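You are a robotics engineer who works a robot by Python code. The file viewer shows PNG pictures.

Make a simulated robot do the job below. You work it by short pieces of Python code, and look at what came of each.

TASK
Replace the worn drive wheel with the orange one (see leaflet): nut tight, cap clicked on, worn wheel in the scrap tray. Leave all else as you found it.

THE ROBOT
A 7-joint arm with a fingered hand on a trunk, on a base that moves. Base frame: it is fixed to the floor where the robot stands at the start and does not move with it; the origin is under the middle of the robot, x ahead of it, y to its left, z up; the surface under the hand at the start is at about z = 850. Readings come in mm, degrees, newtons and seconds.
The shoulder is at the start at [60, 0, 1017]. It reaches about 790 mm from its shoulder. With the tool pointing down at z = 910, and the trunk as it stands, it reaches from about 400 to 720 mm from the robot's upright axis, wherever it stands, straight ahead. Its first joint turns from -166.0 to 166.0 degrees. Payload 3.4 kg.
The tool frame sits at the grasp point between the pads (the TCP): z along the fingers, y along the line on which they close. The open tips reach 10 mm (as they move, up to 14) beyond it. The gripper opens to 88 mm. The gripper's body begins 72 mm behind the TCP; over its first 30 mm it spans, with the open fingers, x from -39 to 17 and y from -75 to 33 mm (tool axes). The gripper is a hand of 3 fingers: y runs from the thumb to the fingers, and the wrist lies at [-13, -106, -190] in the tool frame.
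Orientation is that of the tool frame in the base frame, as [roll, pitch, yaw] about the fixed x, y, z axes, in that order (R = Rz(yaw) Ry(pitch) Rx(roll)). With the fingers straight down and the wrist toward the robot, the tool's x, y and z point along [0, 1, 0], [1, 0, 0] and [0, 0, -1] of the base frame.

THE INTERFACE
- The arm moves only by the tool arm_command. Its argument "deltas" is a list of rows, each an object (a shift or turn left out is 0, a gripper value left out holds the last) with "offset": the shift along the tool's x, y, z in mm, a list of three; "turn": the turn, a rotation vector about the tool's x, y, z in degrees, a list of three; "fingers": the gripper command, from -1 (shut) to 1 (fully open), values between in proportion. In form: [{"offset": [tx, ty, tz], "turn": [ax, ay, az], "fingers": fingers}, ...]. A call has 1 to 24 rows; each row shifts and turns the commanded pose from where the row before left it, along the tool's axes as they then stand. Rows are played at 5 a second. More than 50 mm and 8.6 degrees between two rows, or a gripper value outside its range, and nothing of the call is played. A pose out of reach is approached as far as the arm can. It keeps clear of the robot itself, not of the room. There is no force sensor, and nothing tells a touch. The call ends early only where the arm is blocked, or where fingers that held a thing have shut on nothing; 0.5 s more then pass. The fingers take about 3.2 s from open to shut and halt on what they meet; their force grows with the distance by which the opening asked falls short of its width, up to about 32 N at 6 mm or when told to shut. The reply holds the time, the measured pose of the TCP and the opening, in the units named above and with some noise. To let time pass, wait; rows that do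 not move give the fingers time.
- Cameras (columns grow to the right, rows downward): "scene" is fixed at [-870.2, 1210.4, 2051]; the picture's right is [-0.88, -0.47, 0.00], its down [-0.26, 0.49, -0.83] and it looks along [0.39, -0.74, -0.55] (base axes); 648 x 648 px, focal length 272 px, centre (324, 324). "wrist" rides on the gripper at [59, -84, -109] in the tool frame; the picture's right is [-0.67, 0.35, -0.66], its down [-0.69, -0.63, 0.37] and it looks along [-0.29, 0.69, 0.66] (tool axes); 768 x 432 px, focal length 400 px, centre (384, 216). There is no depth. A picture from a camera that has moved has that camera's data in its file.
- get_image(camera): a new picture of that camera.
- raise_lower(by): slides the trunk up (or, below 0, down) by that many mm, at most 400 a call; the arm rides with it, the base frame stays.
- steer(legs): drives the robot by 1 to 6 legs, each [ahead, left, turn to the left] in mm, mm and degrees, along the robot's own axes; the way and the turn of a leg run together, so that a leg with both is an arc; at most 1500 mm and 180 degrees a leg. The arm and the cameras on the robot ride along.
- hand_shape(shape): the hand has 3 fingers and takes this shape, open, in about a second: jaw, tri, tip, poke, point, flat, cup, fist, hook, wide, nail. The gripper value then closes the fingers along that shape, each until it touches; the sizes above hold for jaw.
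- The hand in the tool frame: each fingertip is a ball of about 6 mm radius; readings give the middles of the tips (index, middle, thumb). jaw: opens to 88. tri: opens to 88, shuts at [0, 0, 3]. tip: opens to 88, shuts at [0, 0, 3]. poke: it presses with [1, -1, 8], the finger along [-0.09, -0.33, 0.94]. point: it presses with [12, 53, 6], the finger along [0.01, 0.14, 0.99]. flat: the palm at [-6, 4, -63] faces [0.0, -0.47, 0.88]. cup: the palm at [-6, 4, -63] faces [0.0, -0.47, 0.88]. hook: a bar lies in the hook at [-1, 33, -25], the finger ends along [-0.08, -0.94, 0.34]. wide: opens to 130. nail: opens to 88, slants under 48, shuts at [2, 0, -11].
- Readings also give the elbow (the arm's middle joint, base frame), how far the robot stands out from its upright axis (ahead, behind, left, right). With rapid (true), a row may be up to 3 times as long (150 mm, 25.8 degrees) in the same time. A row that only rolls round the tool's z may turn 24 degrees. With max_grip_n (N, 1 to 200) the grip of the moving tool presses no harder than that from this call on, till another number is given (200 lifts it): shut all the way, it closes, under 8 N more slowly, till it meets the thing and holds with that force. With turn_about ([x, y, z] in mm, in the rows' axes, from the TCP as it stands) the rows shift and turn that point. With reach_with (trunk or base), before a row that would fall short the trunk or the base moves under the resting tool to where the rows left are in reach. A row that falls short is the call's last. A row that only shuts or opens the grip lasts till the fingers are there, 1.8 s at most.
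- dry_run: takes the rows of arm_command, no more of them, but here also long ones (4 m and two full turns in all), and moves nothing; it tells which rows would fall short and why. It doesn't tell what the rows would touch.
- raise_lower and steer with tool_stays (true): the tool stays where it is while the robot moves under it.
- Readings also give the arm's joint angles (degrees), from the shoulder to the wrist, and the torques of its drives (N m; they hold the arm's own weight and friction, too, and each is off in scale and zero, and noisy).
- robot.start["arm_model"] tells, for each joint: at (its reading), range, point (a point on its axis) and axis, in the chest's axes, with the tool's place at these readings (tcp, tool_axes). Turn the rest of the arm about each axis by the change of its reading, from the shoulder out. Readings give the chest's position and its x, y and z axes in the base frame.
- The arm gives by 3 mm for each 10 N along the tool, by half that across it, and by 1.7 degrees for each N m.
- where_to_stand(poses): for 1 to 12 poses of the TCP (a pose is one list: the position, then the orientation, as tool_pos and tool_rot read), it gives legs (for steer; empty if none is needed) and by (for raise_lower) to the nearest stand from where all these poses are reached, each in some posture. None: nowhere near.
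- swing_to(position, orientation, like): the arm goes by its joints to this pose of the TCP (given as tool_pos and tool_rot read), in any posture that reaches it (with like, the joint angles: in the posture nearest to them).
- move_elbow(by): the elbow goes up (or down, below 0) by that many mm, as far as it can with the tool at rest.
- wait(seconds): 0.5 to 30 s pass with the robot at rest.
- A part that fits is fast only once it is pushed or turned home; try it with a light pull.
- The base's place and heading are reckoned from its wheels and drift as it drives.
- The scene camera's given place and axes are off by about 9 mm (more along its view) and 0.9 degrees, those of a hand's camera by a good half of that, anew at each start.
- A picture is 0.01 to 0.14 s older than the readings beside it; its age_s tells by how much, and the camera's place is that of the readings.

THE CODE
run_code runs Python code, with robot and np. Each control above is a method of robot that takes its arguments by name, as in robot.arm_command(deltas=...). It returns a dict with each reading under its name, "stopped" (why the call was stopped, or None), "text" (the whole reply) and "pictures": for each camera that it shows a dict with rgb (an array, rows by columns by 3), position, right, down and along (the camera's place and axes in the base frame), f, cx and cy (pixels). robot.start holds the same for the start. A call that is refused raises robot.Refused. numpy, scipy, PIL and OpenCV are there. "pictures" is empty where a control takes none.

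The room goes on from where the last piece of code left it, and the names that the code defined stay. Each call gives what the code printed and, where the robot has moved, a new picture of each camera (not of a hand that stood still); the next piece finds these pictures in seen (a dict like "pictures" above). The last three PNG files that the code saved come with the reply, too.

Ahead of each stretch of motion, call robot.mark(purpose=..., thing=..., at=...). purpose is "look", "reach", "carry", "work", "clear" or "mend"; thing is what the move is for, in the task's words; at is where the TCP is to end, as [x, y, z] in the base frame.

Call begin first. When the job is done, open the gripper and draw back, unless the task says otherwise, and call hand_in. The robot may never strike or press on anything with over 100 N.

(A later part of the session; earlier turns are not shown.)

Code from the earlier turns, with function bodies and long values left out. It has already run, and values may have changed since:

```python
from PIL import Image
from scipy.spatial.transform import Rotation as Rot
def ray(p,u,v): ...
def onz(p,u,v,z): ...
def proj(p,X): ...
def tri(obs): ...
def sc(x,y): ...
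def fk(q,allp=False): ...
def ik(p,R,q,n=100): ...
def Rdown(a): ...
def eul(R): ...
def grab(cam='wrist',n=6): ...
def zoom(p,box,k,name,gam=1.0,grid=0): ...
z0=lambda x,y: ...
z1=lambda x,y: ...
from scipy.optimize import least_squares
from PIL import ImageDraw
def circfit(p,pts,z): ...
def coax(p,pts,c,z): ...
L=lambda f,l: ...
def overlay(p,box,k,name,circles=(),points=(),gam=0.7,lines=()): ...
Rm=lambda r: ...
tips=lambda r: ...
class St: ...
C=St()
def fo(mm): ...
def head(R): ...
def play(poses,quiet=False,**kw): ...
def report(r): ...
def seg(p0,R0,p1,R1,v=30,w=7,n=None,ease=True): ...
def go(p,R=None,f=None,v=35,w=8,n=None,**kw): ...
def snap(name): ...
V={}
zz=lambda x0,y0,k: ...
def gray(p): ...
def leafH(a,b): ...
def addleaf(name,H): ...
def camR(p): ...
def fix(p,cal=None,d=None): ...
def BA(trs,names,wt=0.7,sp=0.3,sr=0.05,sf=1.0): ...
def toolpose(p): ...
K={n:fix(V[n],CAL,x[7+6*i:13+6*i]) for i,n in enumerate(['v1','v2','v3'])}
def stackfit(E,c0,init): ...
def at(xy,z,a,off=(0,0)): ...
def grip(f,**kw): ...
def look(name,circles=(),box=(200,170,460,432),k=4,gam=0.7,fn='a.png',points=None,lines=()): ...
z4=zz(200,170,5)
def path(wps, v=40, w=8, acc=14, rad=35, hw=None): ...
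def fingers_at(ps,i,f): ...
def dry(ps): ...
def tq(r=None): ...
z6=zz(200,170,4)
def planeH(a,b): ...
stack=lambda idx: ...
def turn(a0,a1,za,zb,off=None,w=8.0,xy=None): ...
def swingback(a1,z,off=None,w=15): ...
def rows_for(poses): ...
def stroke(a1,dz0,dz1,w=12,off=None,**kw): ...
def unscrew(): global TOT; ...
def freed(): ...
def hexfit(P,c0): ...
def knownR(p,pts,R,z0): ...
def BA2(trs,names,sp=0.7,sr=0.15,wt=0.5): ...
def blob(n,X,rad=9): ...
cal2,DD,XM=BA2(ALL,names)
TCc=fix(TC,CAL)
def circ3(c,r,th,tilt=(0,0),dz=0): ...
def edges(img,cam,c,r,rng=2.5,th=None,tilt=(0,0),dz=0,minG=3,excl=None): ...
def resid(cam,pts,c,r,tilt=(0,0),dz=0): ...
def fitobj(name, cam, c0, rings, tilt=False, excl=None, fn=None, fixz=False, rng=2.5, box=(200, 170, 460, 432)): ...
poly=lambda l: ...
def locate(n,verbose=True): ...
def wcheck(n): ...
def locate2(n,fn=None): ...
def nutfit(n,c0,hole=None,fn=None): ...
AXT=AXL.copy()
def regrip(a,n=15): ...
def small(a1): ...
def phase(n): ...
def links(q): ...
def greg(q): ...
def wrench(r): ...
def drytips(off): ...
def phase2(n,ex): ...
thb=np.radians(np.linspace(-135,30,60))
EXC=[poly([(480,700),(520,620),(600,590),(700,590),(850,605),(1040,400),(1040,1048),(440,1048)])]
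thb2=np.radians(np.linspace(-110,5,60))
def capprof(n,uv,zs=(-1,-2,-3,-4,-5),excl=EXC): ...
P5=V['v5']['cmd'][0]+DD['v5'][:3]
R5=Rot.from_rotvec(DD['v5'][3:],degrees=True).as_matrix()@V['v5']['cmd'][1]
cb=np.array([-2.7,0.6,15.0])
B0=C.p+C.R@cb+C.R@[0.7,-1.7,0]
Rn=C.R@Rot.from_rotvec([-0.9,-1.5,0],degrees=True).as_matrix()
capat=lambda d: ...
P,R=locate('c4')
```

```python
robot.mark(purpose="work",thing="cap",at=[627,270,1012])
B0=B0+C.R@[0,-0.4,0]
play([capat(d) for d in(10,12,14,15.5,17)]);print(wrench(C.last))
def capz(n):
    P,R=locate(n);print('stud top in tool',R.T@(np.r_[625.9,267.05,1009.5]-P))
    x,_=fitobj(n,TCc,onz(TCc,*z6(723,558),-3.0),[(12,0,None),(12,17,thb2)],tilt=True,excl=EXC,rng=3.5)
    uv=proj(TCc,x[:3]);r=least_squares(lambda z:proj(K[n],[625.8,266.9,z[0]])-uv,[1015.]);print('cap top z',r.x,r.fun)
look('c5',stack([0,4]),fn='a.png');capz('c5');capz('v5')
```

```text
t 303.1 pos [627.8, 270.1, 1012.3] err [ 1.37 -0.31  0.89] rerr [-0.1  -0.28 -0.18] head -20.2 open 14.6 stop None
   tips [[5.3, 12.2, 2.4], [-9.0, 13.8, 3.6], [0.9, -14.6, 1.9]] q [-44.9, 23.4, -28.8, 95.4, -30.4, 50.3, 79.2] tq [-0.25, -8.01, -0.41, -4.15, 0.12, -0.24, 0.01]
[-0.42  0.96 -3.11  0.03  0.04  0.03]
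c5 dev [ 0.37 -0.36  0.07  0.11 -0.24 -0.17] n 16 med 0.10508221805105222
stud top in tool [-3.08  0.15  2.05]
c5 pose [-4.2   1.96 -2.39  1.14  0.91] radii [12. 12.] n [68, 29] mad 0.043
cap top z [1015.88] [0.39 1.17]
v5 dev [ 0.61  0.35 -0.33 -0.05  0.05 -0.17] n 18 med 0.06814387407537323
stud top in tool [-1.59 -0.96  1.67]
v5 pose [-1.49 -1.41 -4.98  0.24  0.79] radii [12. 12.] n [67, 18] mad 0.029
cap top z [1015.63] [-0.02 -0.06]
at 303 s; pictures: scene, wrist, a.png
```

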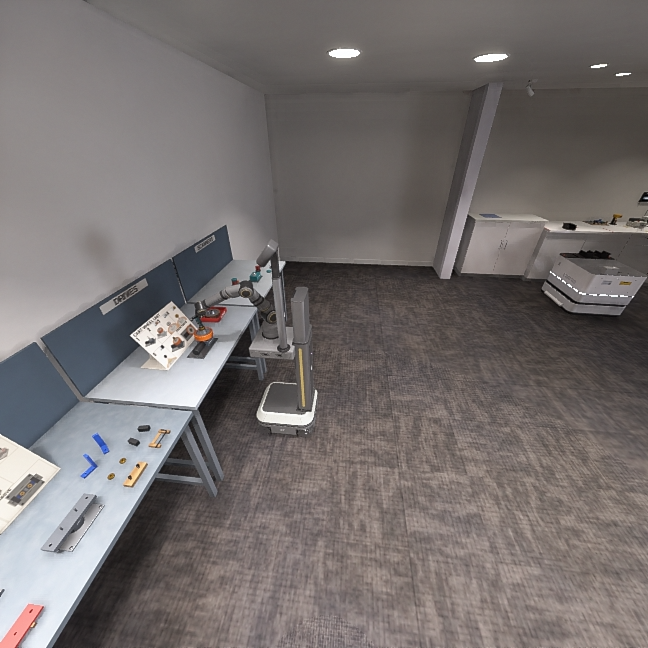

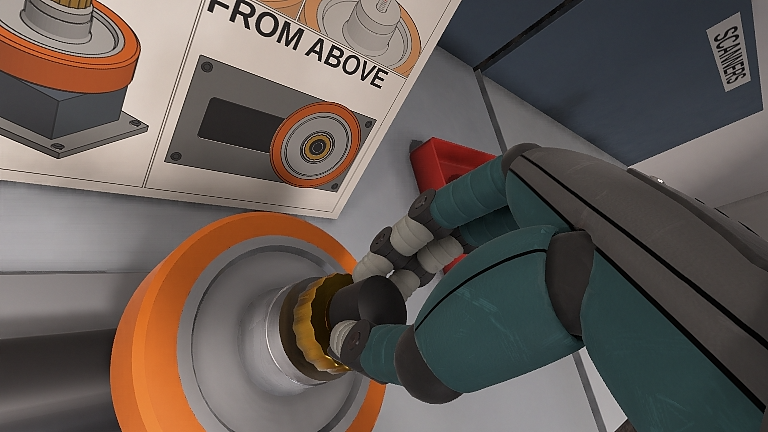

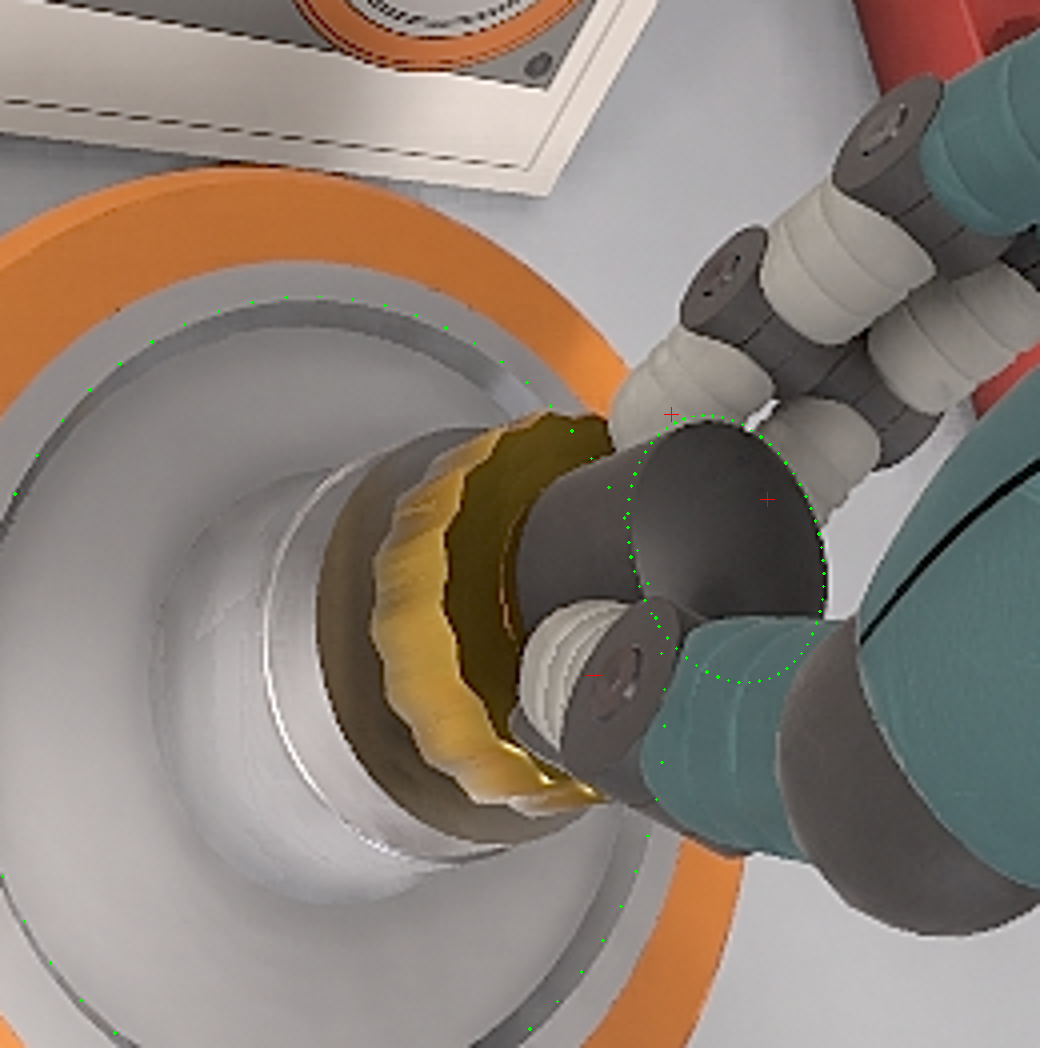

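```python
play([capat(d) for d in(18.5,20,21.5)]);print(wrench(C.last))
look('c6',stack([0,4]),fn='a.png');
V['c6']['cmd']=(np.array(C.last['tool_pos'])-[1,0,0.5],C.R.copy());K['c6']=fix(V['c6']);capz('c6')
```

```text
t 304.0 pos [626.9, 269.0, 1012.1] err [ 0.47 -1.41  5.19] rerr [ 0.08 -0.35 -0.18] head -20.2 open 14.6 stop None
   tips [[5.3, 12.2, 2.4], [-9.0, 13.8, 3.6], [0.9, -14.6, 1.9]] q [-44.8, 23.6, -28.8, 95.5, -30.4, 50.0, 79.4] tq [-0.36, -6.27, -0.1, -1.68, 0.44, -0.07, 0.05]
[-0.1   0.7  -8.77  0.02 -0.03 -0.04]
c6 dev [ 0.94  0.45 -0.17  0.32 -0.21  0.03] n 15 med 0.10283172108694316
stud top in tool [-2.54 -0.09  1.97]
c6 pose [-1.15 -2.58 -5.67 -8.46 -7.81] radii [12. 12.] n [39, 20] mad 0.105
cap top z [1013.95] [-0.23 -0.67]
at 304 s; pictures: scene, wrist, a.png
```

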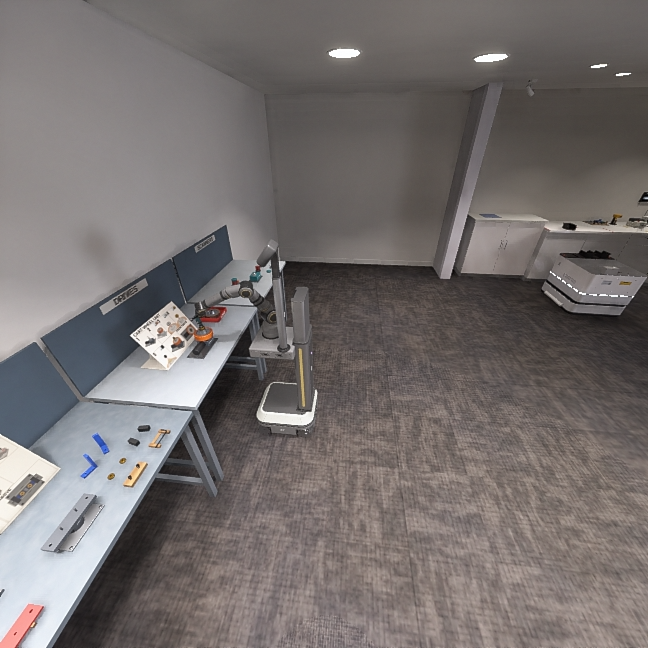

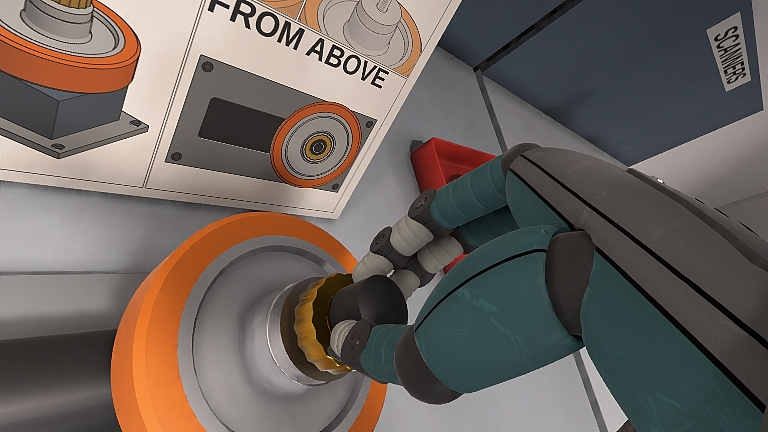

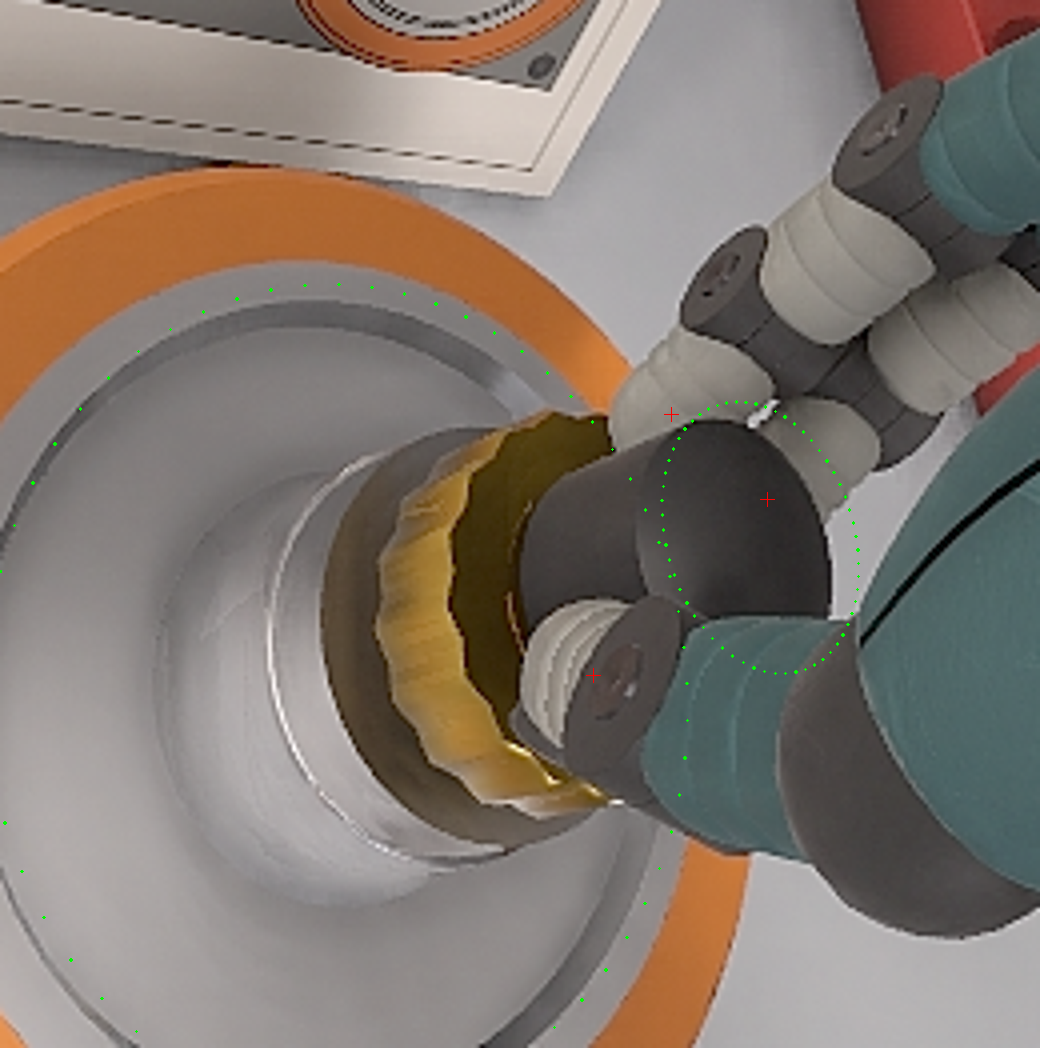

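```python
play([capat(d) for d in(23.5,25.5)]);print(wrench(C.last))
look('c7',fn='b.png')
play([capat(d) for d in(22,18,15,13.2)]);print(wrench(C.last))
look('c8',fn='a.png')
```

```text
t 304.8 pos [627.6, 268.3, 1009.9] err [ 1.17 -2.11  6.99] rerr [ 0.05 -0.44 -0.28] head -20.3 open 14.8 stop None
   tips [[5.3, 12.2, 2.4], [-9.0, 13.8, 3.6], [0.1, -13.5, 1.8]] q [-44.9, 23.7, -28.8, 95.7, -30.6, 49.7, 79.7] tq [-0.97, -3.12, 1.3, 0.25, 1.08, -0.01, -0.03]
[ -0.79   1.75 -15.41  -0.02  -0.03  -0.02]
t 306.0 pos [627.3, 270.3, 1012.1] err [ 0.87 -0.11 -3.11] rerr [-0.13 -0.06 -0.19] head -20.2 open 14.3 stop None
   tips [[5.3, 12.2, 2.4], [-9.0, 13.8, 3.6], [1.2, -14.4, 1.6]] q [-44.8, 23.4, -28.7, 95.3, -30.3, 50.5, 79.1] tq [-1.02, -12.71, -1.21, -8.08, -0.58, -0.7, 0.16]
[-0.83  2.19  8.08  0.04  0.02 -0.02]
at 306 s; pictures: scene, wrist, b.png, a.png
```

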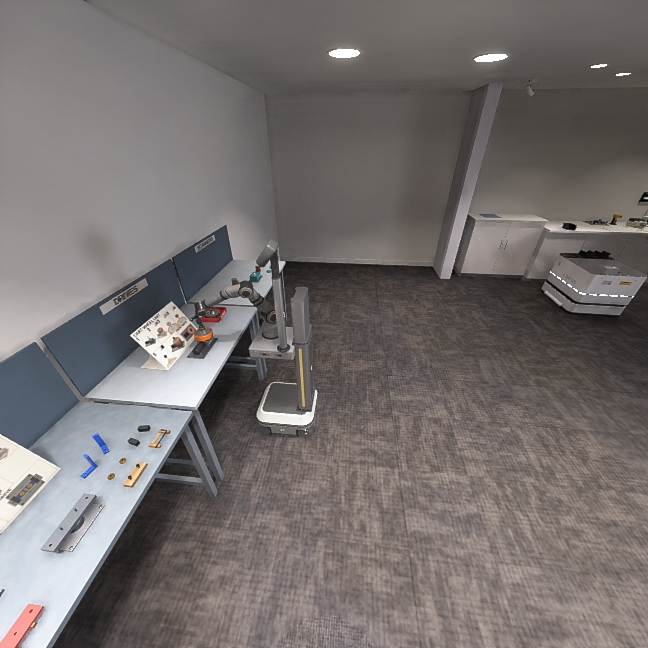

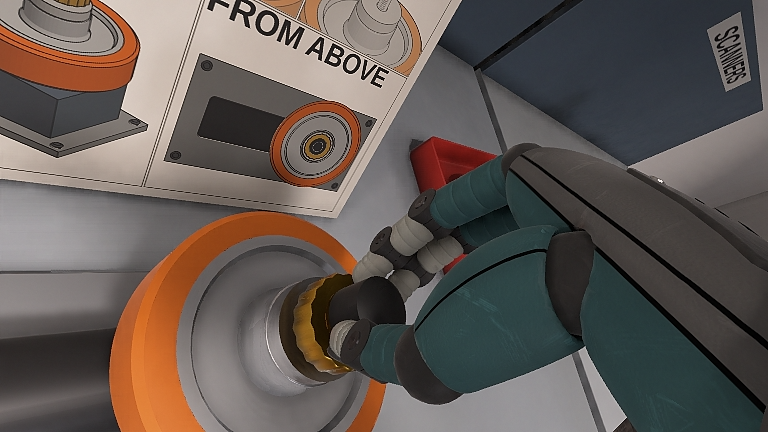

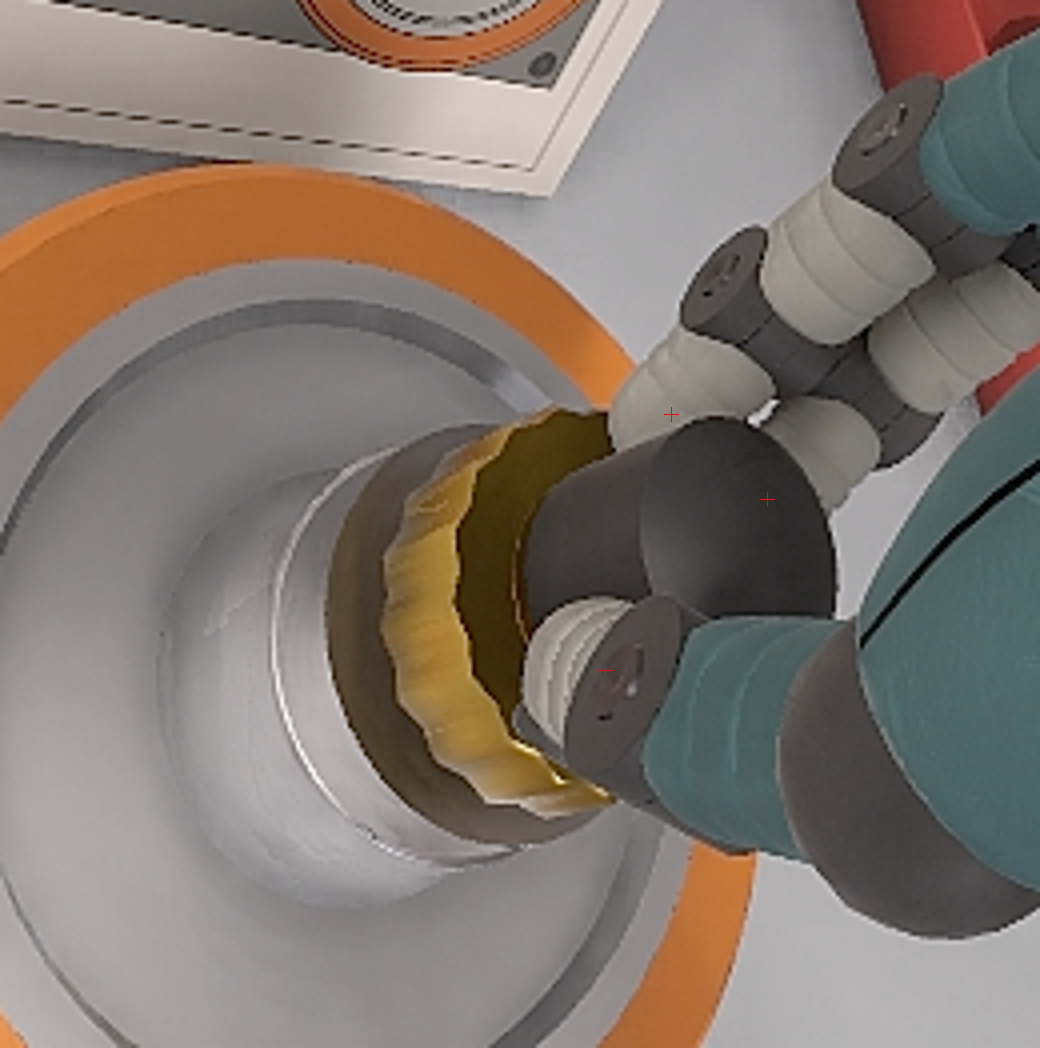

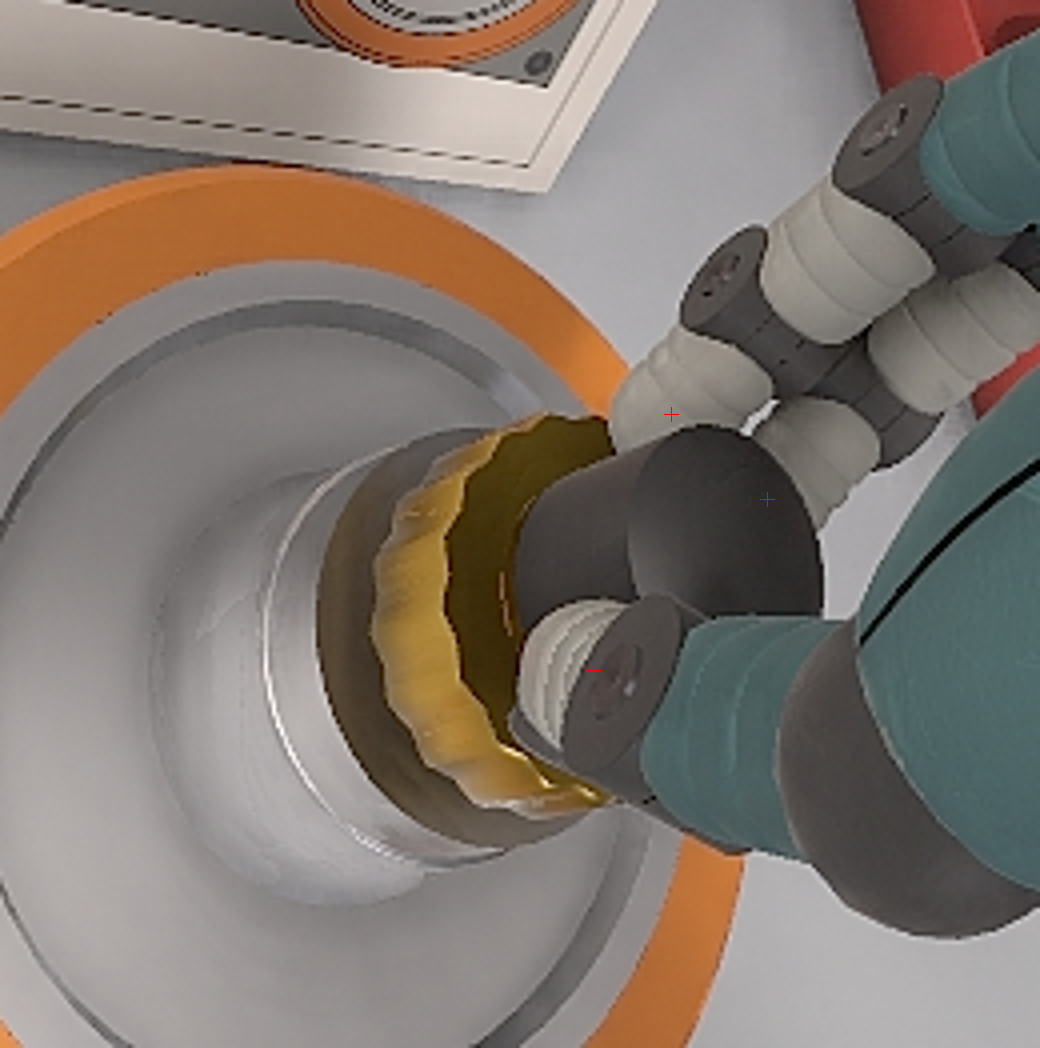

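```python
robot.mark(purpose="clear",thing="cap",at=[565,275,1110])
a=capat(17);play([capat(15.5),a,[a[0],a[1],fo(50)]])
look('c9',stack([0,4]),fn='b.png')
C.h=head(C.R)
ps=path([([C.p[0],C.p[1],1065],-20),([570,280,1105],-20)],rad=35)
ps[0][2]=1.0
play(ps)
look('end',stack([0,1,4]),fn='a.png',box=(130,130,400,400))
P,R=locate('c9')
for n in('v4','c9'): fitobj(n,K[n],[*AXT,1015.5],[(12,0,None)],fixz=True)
```

```text
t 307.9 pos [627.0, 269.5, 1012.2] err [ 0.57 -0.91  0.79] rerr [-0.07 -0.19 -0.18] head -20.2 open 50.3 stop None
   tips [[5.4, 30.3, 2.9], [-8.7, 31.1, 3.6], [0.2, -32.1, 3.7]] q [-44.9, 23.5, -28.7, 95.4, -30.3, 50.3, 79.3] tq [0.06, -9.18, -1.37, -4.87, -0.27, -0.1, 0.01]
t 309.7 pos [571.1, 279.0, 1104.8] err [ 1.1 -1.  -0.2] rerr [-0.16 -0.15 -0.3 ] head -20.3 open 82.9 stop None
   tips [[5.9, 49.4, 1.6], [-8.9, 49.3, 3.7], [-0.1, -50.5, 0.7]] q [-51.1, 9.8, -26.3, 93.8, -32.9, 66.3, 79.2] tq [-0.05, -7.74, -0.4, -5.32, -0.33, -0.02, 0.01]
c9 dev [-0.25  0.77 -0.18  0.06 -0.14 -0.23] n 18 med 0.08080930173690604
v4 pose [ 625.79  266.88 1015.5     0.      0.  ] radii [11.99] n [116] mad 0.026
c9 pose [ 626.33  266.59 1015.5     0.      0.  ] radii [12.11] n [113] mad 0.027
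at 310 s; pictures: scene, wrist, b.png, a.png
```

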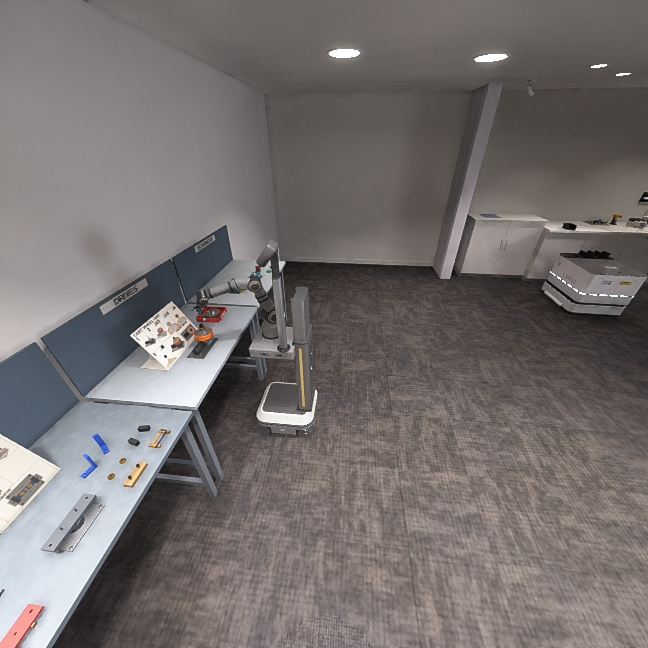

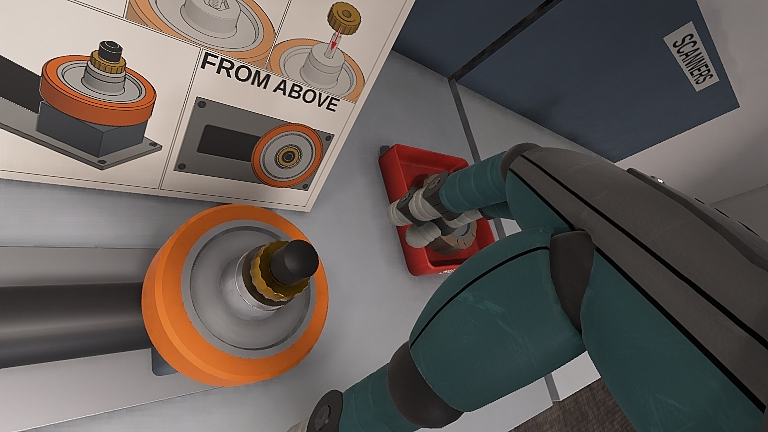

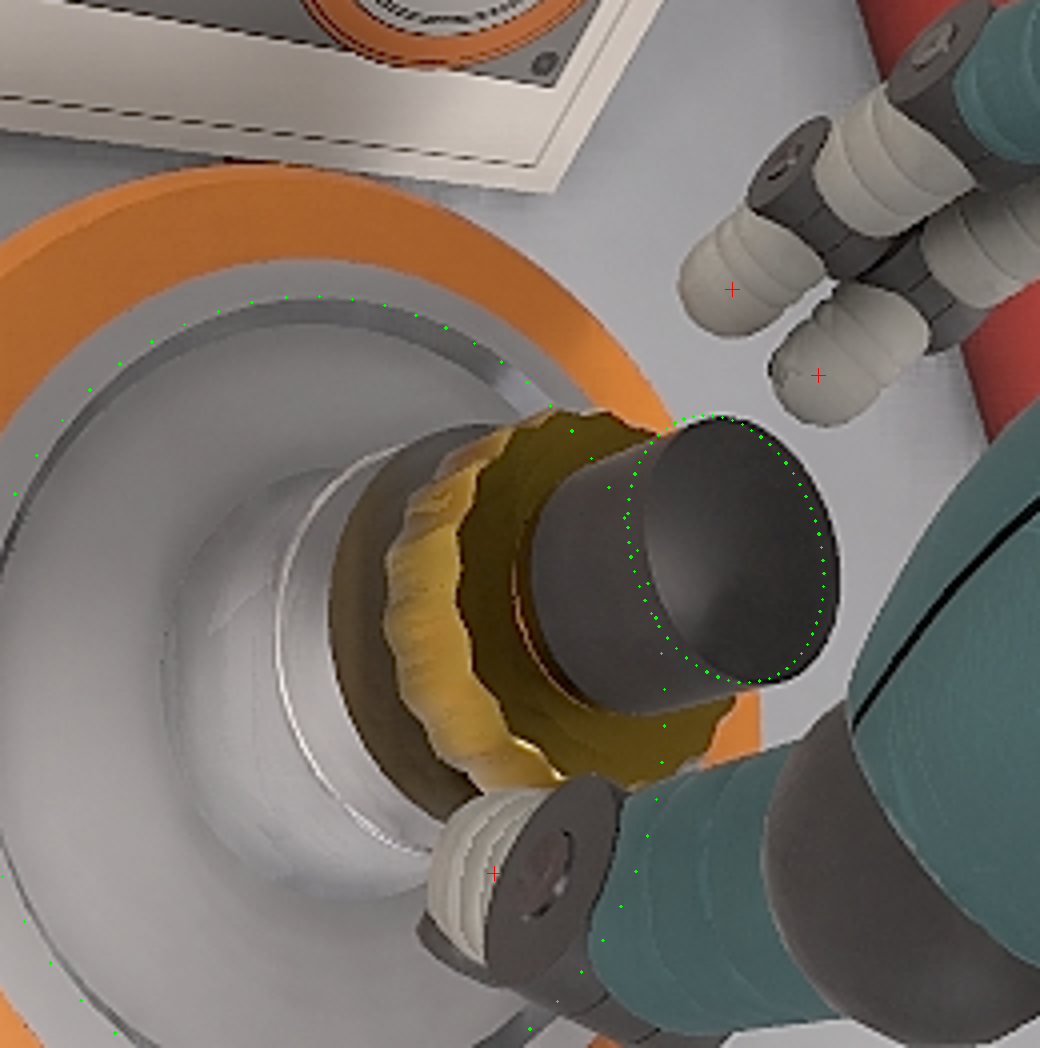

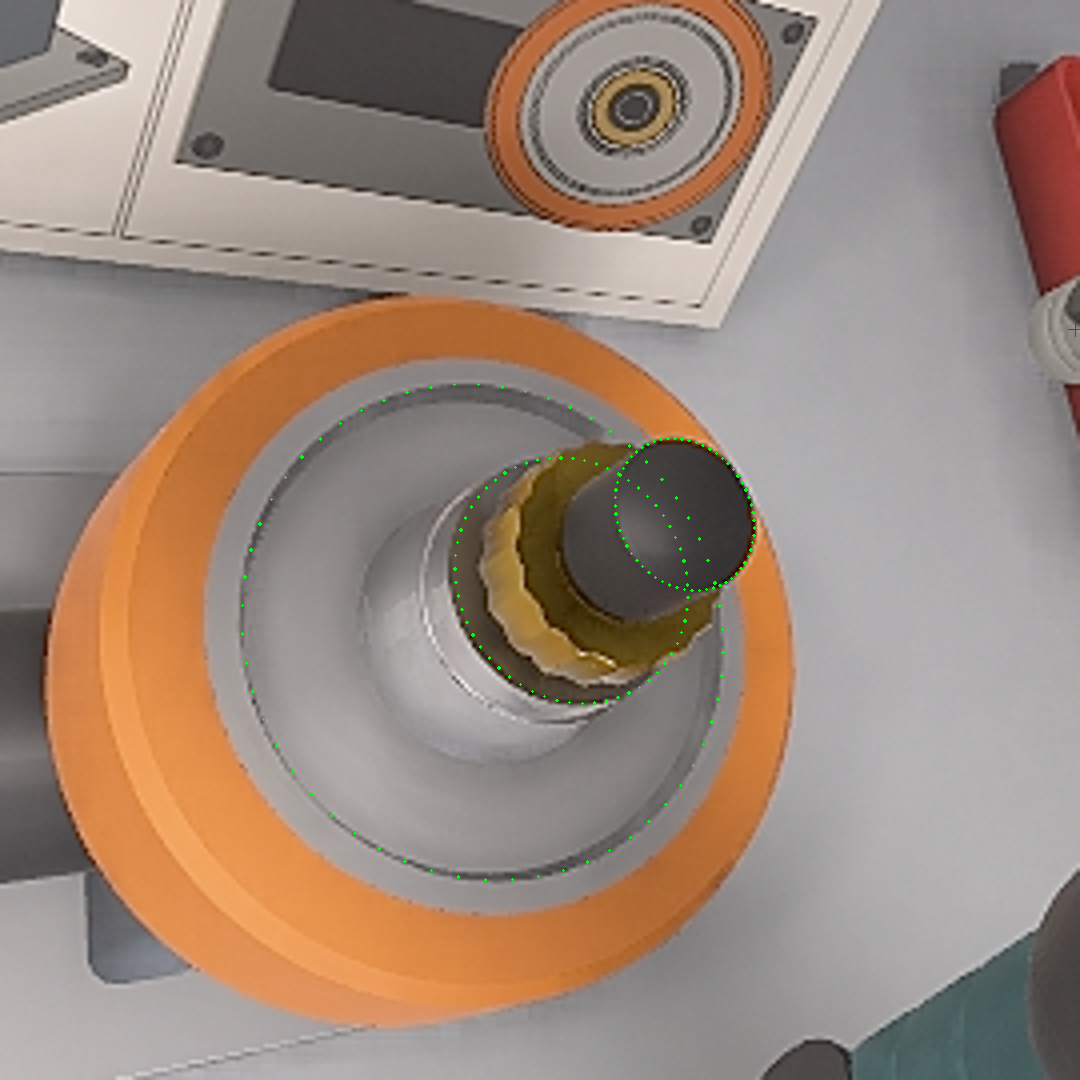

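```python
seq=[('v4',(324,314)),('v5',(325,314)),('c5',(329,314)),('c6',(330,314)),('c7',(331,314)),('c8',(328,314)),('c9',(332.5,314))]
im=Image.new('RGB',(7*220,560))
for i,(n,(u,v)) in enumerate(seq):
    u=int(u);t=zoom(V[n],(u-11,v-28,u+11,v+28),10,'tmp.jpg',0.55);ImageDraw.Draw(t).text((5,5),n,fill='white');im.paste(t,(i*220,0))
im.save('a.png')
for n,_ in seq:
    img=V[n]['rgb'].astype(float)
    # cap bottom edge (blue channel rises), cap top right silhouette, on the same rows
    out=[]
    for row in range(308,320):
        b=img[row,315:345,2]-0.5*img[row,315:345,0];i=np.argmax(np.diff(b)[3:])+3;w=np.clip(np.diff(b)[i-1:i+2],0,None);out.append(315+i+1+(w@[-1,0,1])/w.sum())
    P,R=V[n]['cmd'];c=R.T@(np.r_[AXT,997.9]-(np.array(V[n]['r']['tool_pos'])-[.7,-.5,0]))
    x=np.r_[c,0.];best=None
    ex=[poly([(480,440),(620,400),(1040,400),(1040,1048),(480,1048),(480,720)])]
    e2=edges(V[n]['rgb'],TCc,c+[0,0,.6],18.0,4.5,np.linspace(0,2*np.pi,360,endpoint=False),minG=4,excl=ex)
    m=e2[(e2[:,1]>300)&(e2[:,1]<328)&(e2[:,0]<330)]
    print(n,'cap edge %.2f'%np.mean(out),'nut edge %.2f'%m[:,0].mean(),'gap px %.2f'%(np.mean(out)-m[:,0].mean()))
```

```text
v4 cap edge 323.71 nut edge 307.29 gap px 16.43
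v5 cap edge 325.02 nut edge 308.91 gap px 16.11
c5 cap edge 328.77 nut edge 311.56 gap px 17.21
c6 cap edge 330.13 nut edge 312.94 gap px 17.19
c7 cap edge 330.86 nut edge 314.37 gap px 16.49
c8 cap edge 328.41 nut edge 311.73 gap px 16.68
c9 cap edge 332.85 nut edge 314.47 gap px 18.38
at 310 s; pictures: a.png
```

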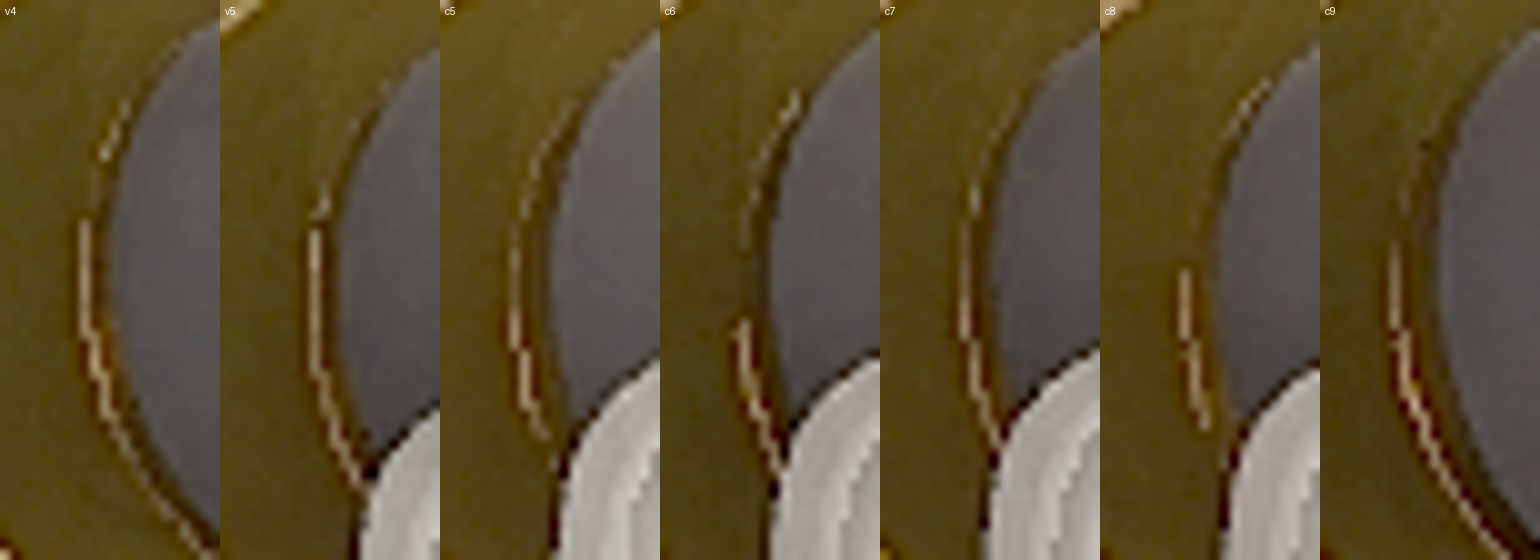

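```python
robot.mark(purpose="mend",thing="cap",at=[627,270,1012])
pg=at(np.array([625.9,267.05]),1011.8,-20,(-2.5,-0.3))-[0.0,0.3,0]
ps=path([([pg[0],pg[1],1070],-20),(pg,-20)],rad=35,acc=10);ps[0][2]=fo(44)
play(ps);look('d0',fn='c.png')
grip(-1,max_grip_n=18);print(wrench(C.last));look('d1',fn='b.png')
play([[pg+[0,0,1.0],C.R,None],[pg+[0,0,2.0],C.R,None]]);print(wrench(C.last));look('d2',fn='a.png')
def gap(n):
    img=V[n]['rgb'].astype(float);out=[]
    for row in range(308,320):
        b=img[row,315:345,2]-0.5*img[row,315:345,0];i=np.argmax(np.diff(b)[3:-1])+3;w=np.clip(np.diff(b)[i-1:i+2],0,None);out.append(315+i+1+(w@[-1,0,1])/w.sum())
    P,R=V[n]['cmd'];c=R.T@(np.r_[AXT,997.9]-(np.array(V[n]['r']['tool_pos'])-[.7,-.5,0]))
    e2=edges(V[n]['rgb'],TCc,c+[0,0,.6],18.0,5,np.linspace(0,2*np.pi,360,endpoint=False),minG=4,excl=ex)
    m=e2[(e2[:,1]>300)&(e2[:,1]<328)&(e2[:,0]<330)]
    print(n,'cap edge %.2f'%np.mean(out),'nut edge %.2f'%m[:,0].mean(),'gap px %.2f'%(np.mean(out)-m[:,0].mean()))
for n in('d0','d1','d2'): gap(n)
```

```text
t 311.5 pos [629.3, 268.8, 1011.8] err [ 2.26 -0.2   0.  ] rerr [-0.26 -0.12 -0.3 ] head -20.3 open 43.7 stop None
   tips [[5.0, 27.6, 2.3], [-9.0, 27.2, 3.8], [0.7, -29.3, 1.8]] q [-43.5, 22.6, -27.9, 95.9, -29.4, 49.2, 78.6] tq [0.04, -8.78, -1.12, -4.68, -0.36, -0.21, 0.04]
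t 313.5 pos [629.1, 269.1, 1011.4] err [ 2.06  0.1  -0.4 ] rerr [-0.26 -0.12 -0.3 ] head -20.3 open 16.2 stop None
   tips [[6.1, 11.8, 3.2], [-10.0, 13.3, 4.0], [-0.3, -15.9, 1.6]] q [-43.5, 22.6, -27.9, 96.0, -29.5, 49.2, 78.7] tq [-0.31, -8.93, -0.84, -5.25, -0.13, -0.2, 0.03]
[-0.71  0.74  0.18  0.02  0.04 -0.02]
t 314.3 pos [628.8, 270.1, 1013.7] err [ 1.76  1.1  -0.1 ] rerr [-0.26 -0.12 -0.3 ] head -20.3 open 16.6 stop None
   tips [[4.6, 12.4, 3.0], [-11.0, 12.9, 3.2], [-0.3, -15.9, 1.6]] q [-43.5, 22.5, -27.9, 95.8, -29.4, 49.5, 78.5] tq [-0.83, -9.16, -0.67, -5.52, -0.11, -0.12, 0.07]
[-1.78  1.    1.41 -0.02  0.01 -0.09]
d0 cap edge 327.04 nut edge 309.16 gap px 17.88
d1 cap edge 329.04 nut edge 310.54 gap px 18.50
d2 cap edge 329.12 nut edge 308.33 gap px 20.79
at 314 s; pictures: scene, wrist, c.png, b.png, a.png
```

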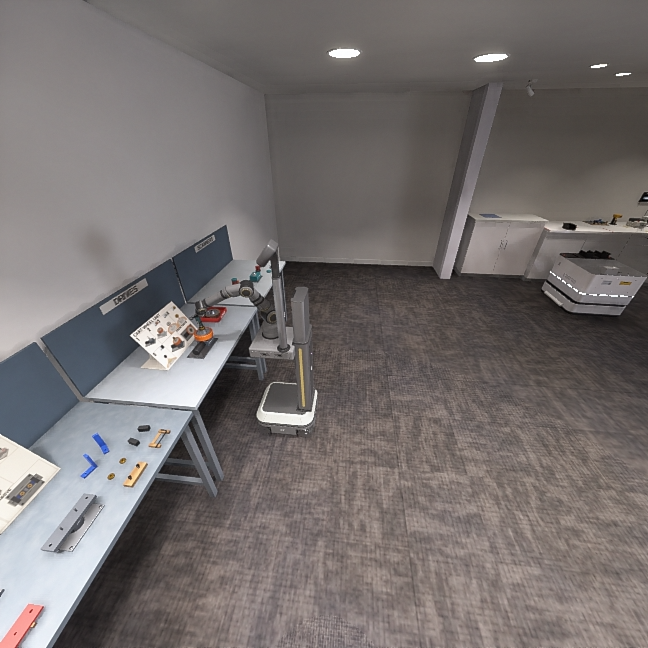

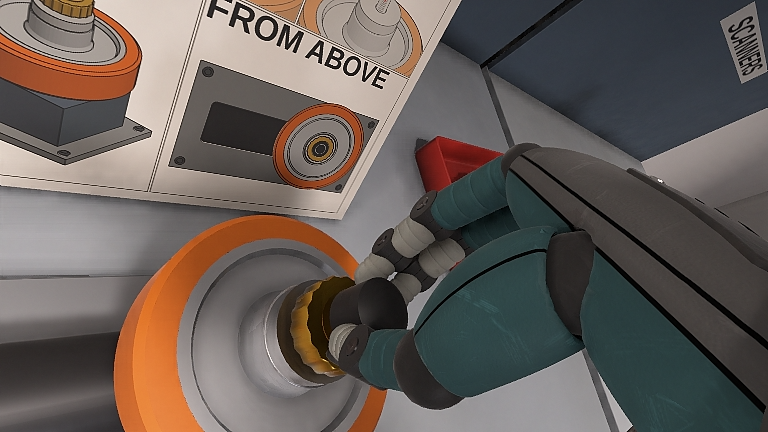

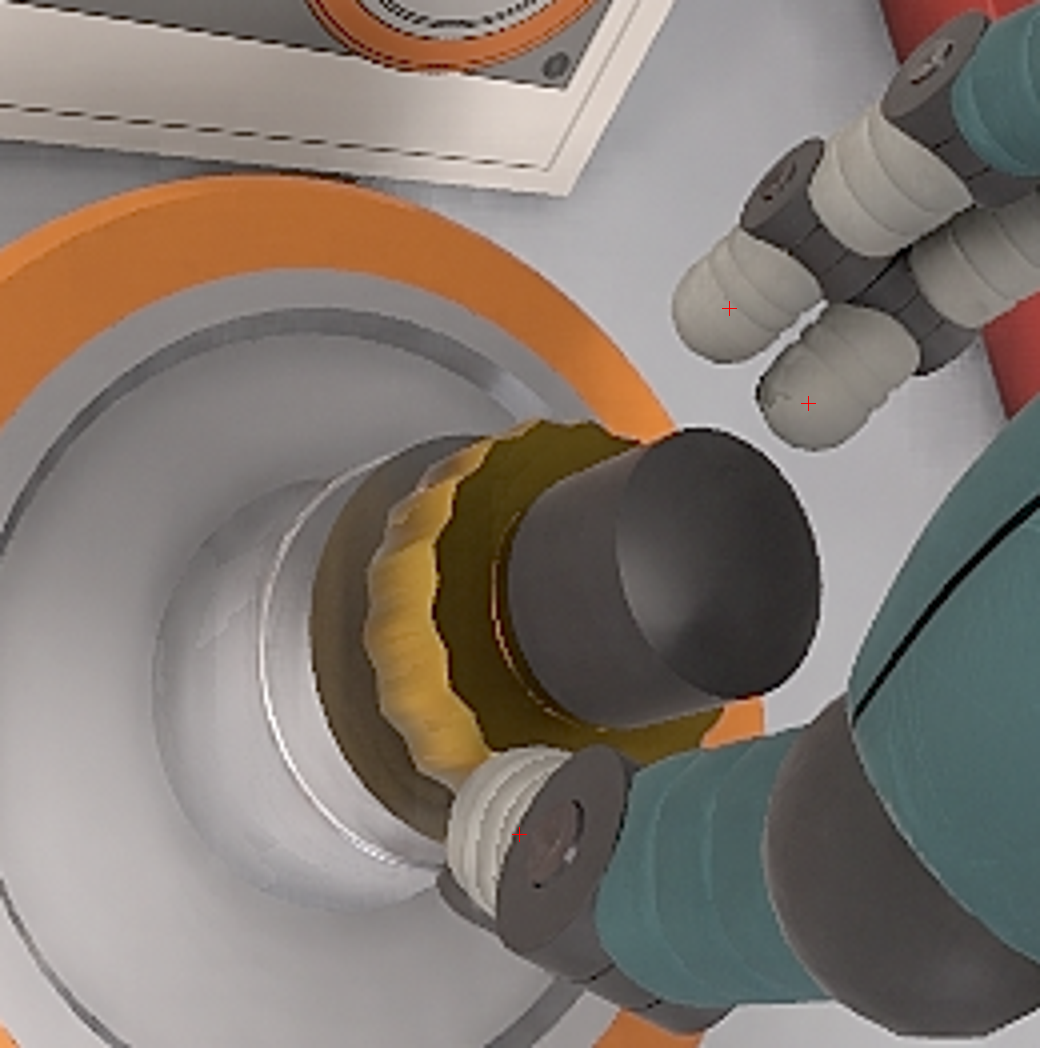

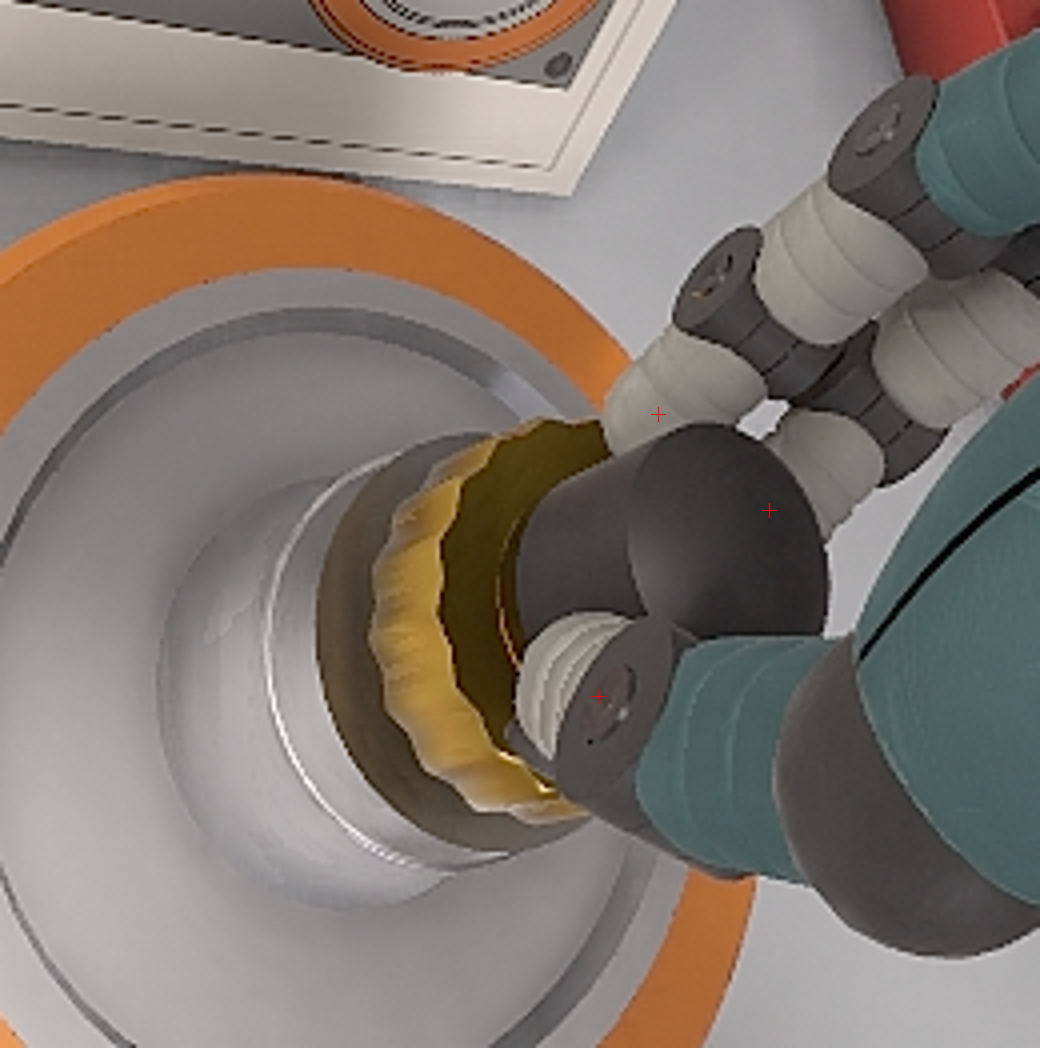

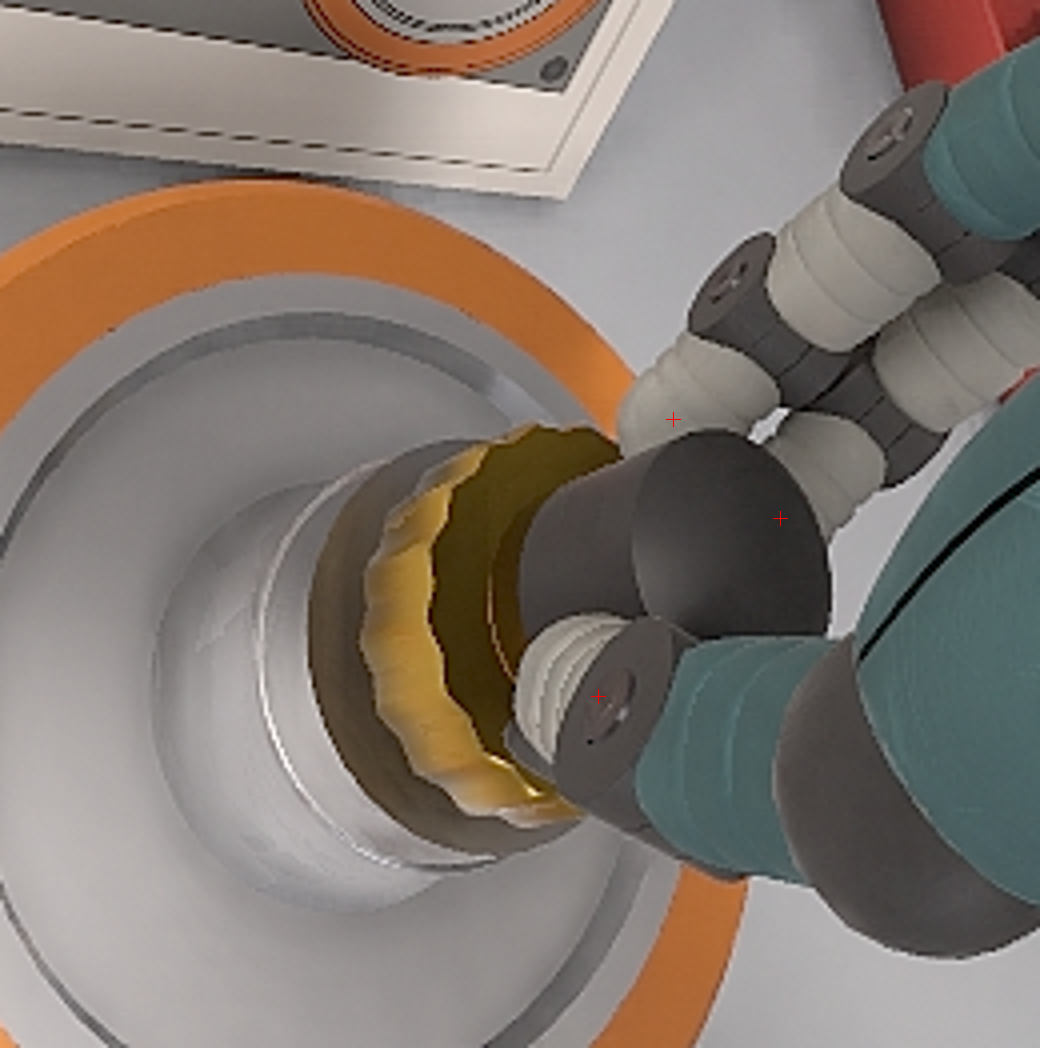

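```python
pg=pg+[0.3,-0.2,0]
play([[pg+[0,0,d],C.R,None] for d in(5,9,12.5,14)]);print(wrench(C.last));look('d3',fn='b.png')
P,R=locate('d3');print('stud top in tool',R.T@(np.r_[625.9,267.05,1009.5]-P))
P2,R2=locate('d2');print('stud top in tool (on stud)',R2.T@(np.r_[625.9,267.05,1009.5]-P2))
capprof('d2',(731,563),zs=(-4.5,));capprof('d3',(731,563),zs=(-4.5,))
```

```text
t 315.5 pos [627.8, 269.7, 1026.3] err [0.46 0.9  0.5 ] rerr [-0.26 -0.12 -0.3 ] head -20.3 open 16.6 stop None
   tips [[4.6, 12.4, 3.0], [-11.0, 12.9, 3.2], [-0.3, -15.9, 1.6]] q [-43.4, 21.4, -27.8, 94.7, -29.2, 51.2, 77.3] tq [-0.04, -9.5, -1.1, -5.23, -0.31, -0.06, -0.04]
[-1.1  -0.33  1.26  0.03  0.03  0.05]
d3 dev [ 0.09  0.16 -0.11  0.1   0.03 -0.08] n 21 med 0.077871685597934
stud top in tool [-2.34 -0.77 16.18]
d2 dev [ 0.34  0.14 -0.39  0.08 -0.13 -0.01] n 17 med 0.09933863568165435
stud top in tool (on stud) [-2.48 -0.68  3.9 ]
d2 pose [-4.43  0.89 -3.    0.65  0.03] radii [12. 12.] n [69, 27] mad 0.049
   z -4.5 [-3.71 -0.24  1.73 -0.3 ] cost 0.569 bottom [-3.8  -0.75 12.49]
d3 pose [-4.45  0.78 -3.    0.7   0.45] radii [12. 12.] n [65, 26] mad 0.039
   z -4.5 [-3.74 -0.35  1.76  0.17] cost 0.485 bottom [-3.69 -0.88 12.49]
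at 316 s; pictures: scene, wrist, b.png
```

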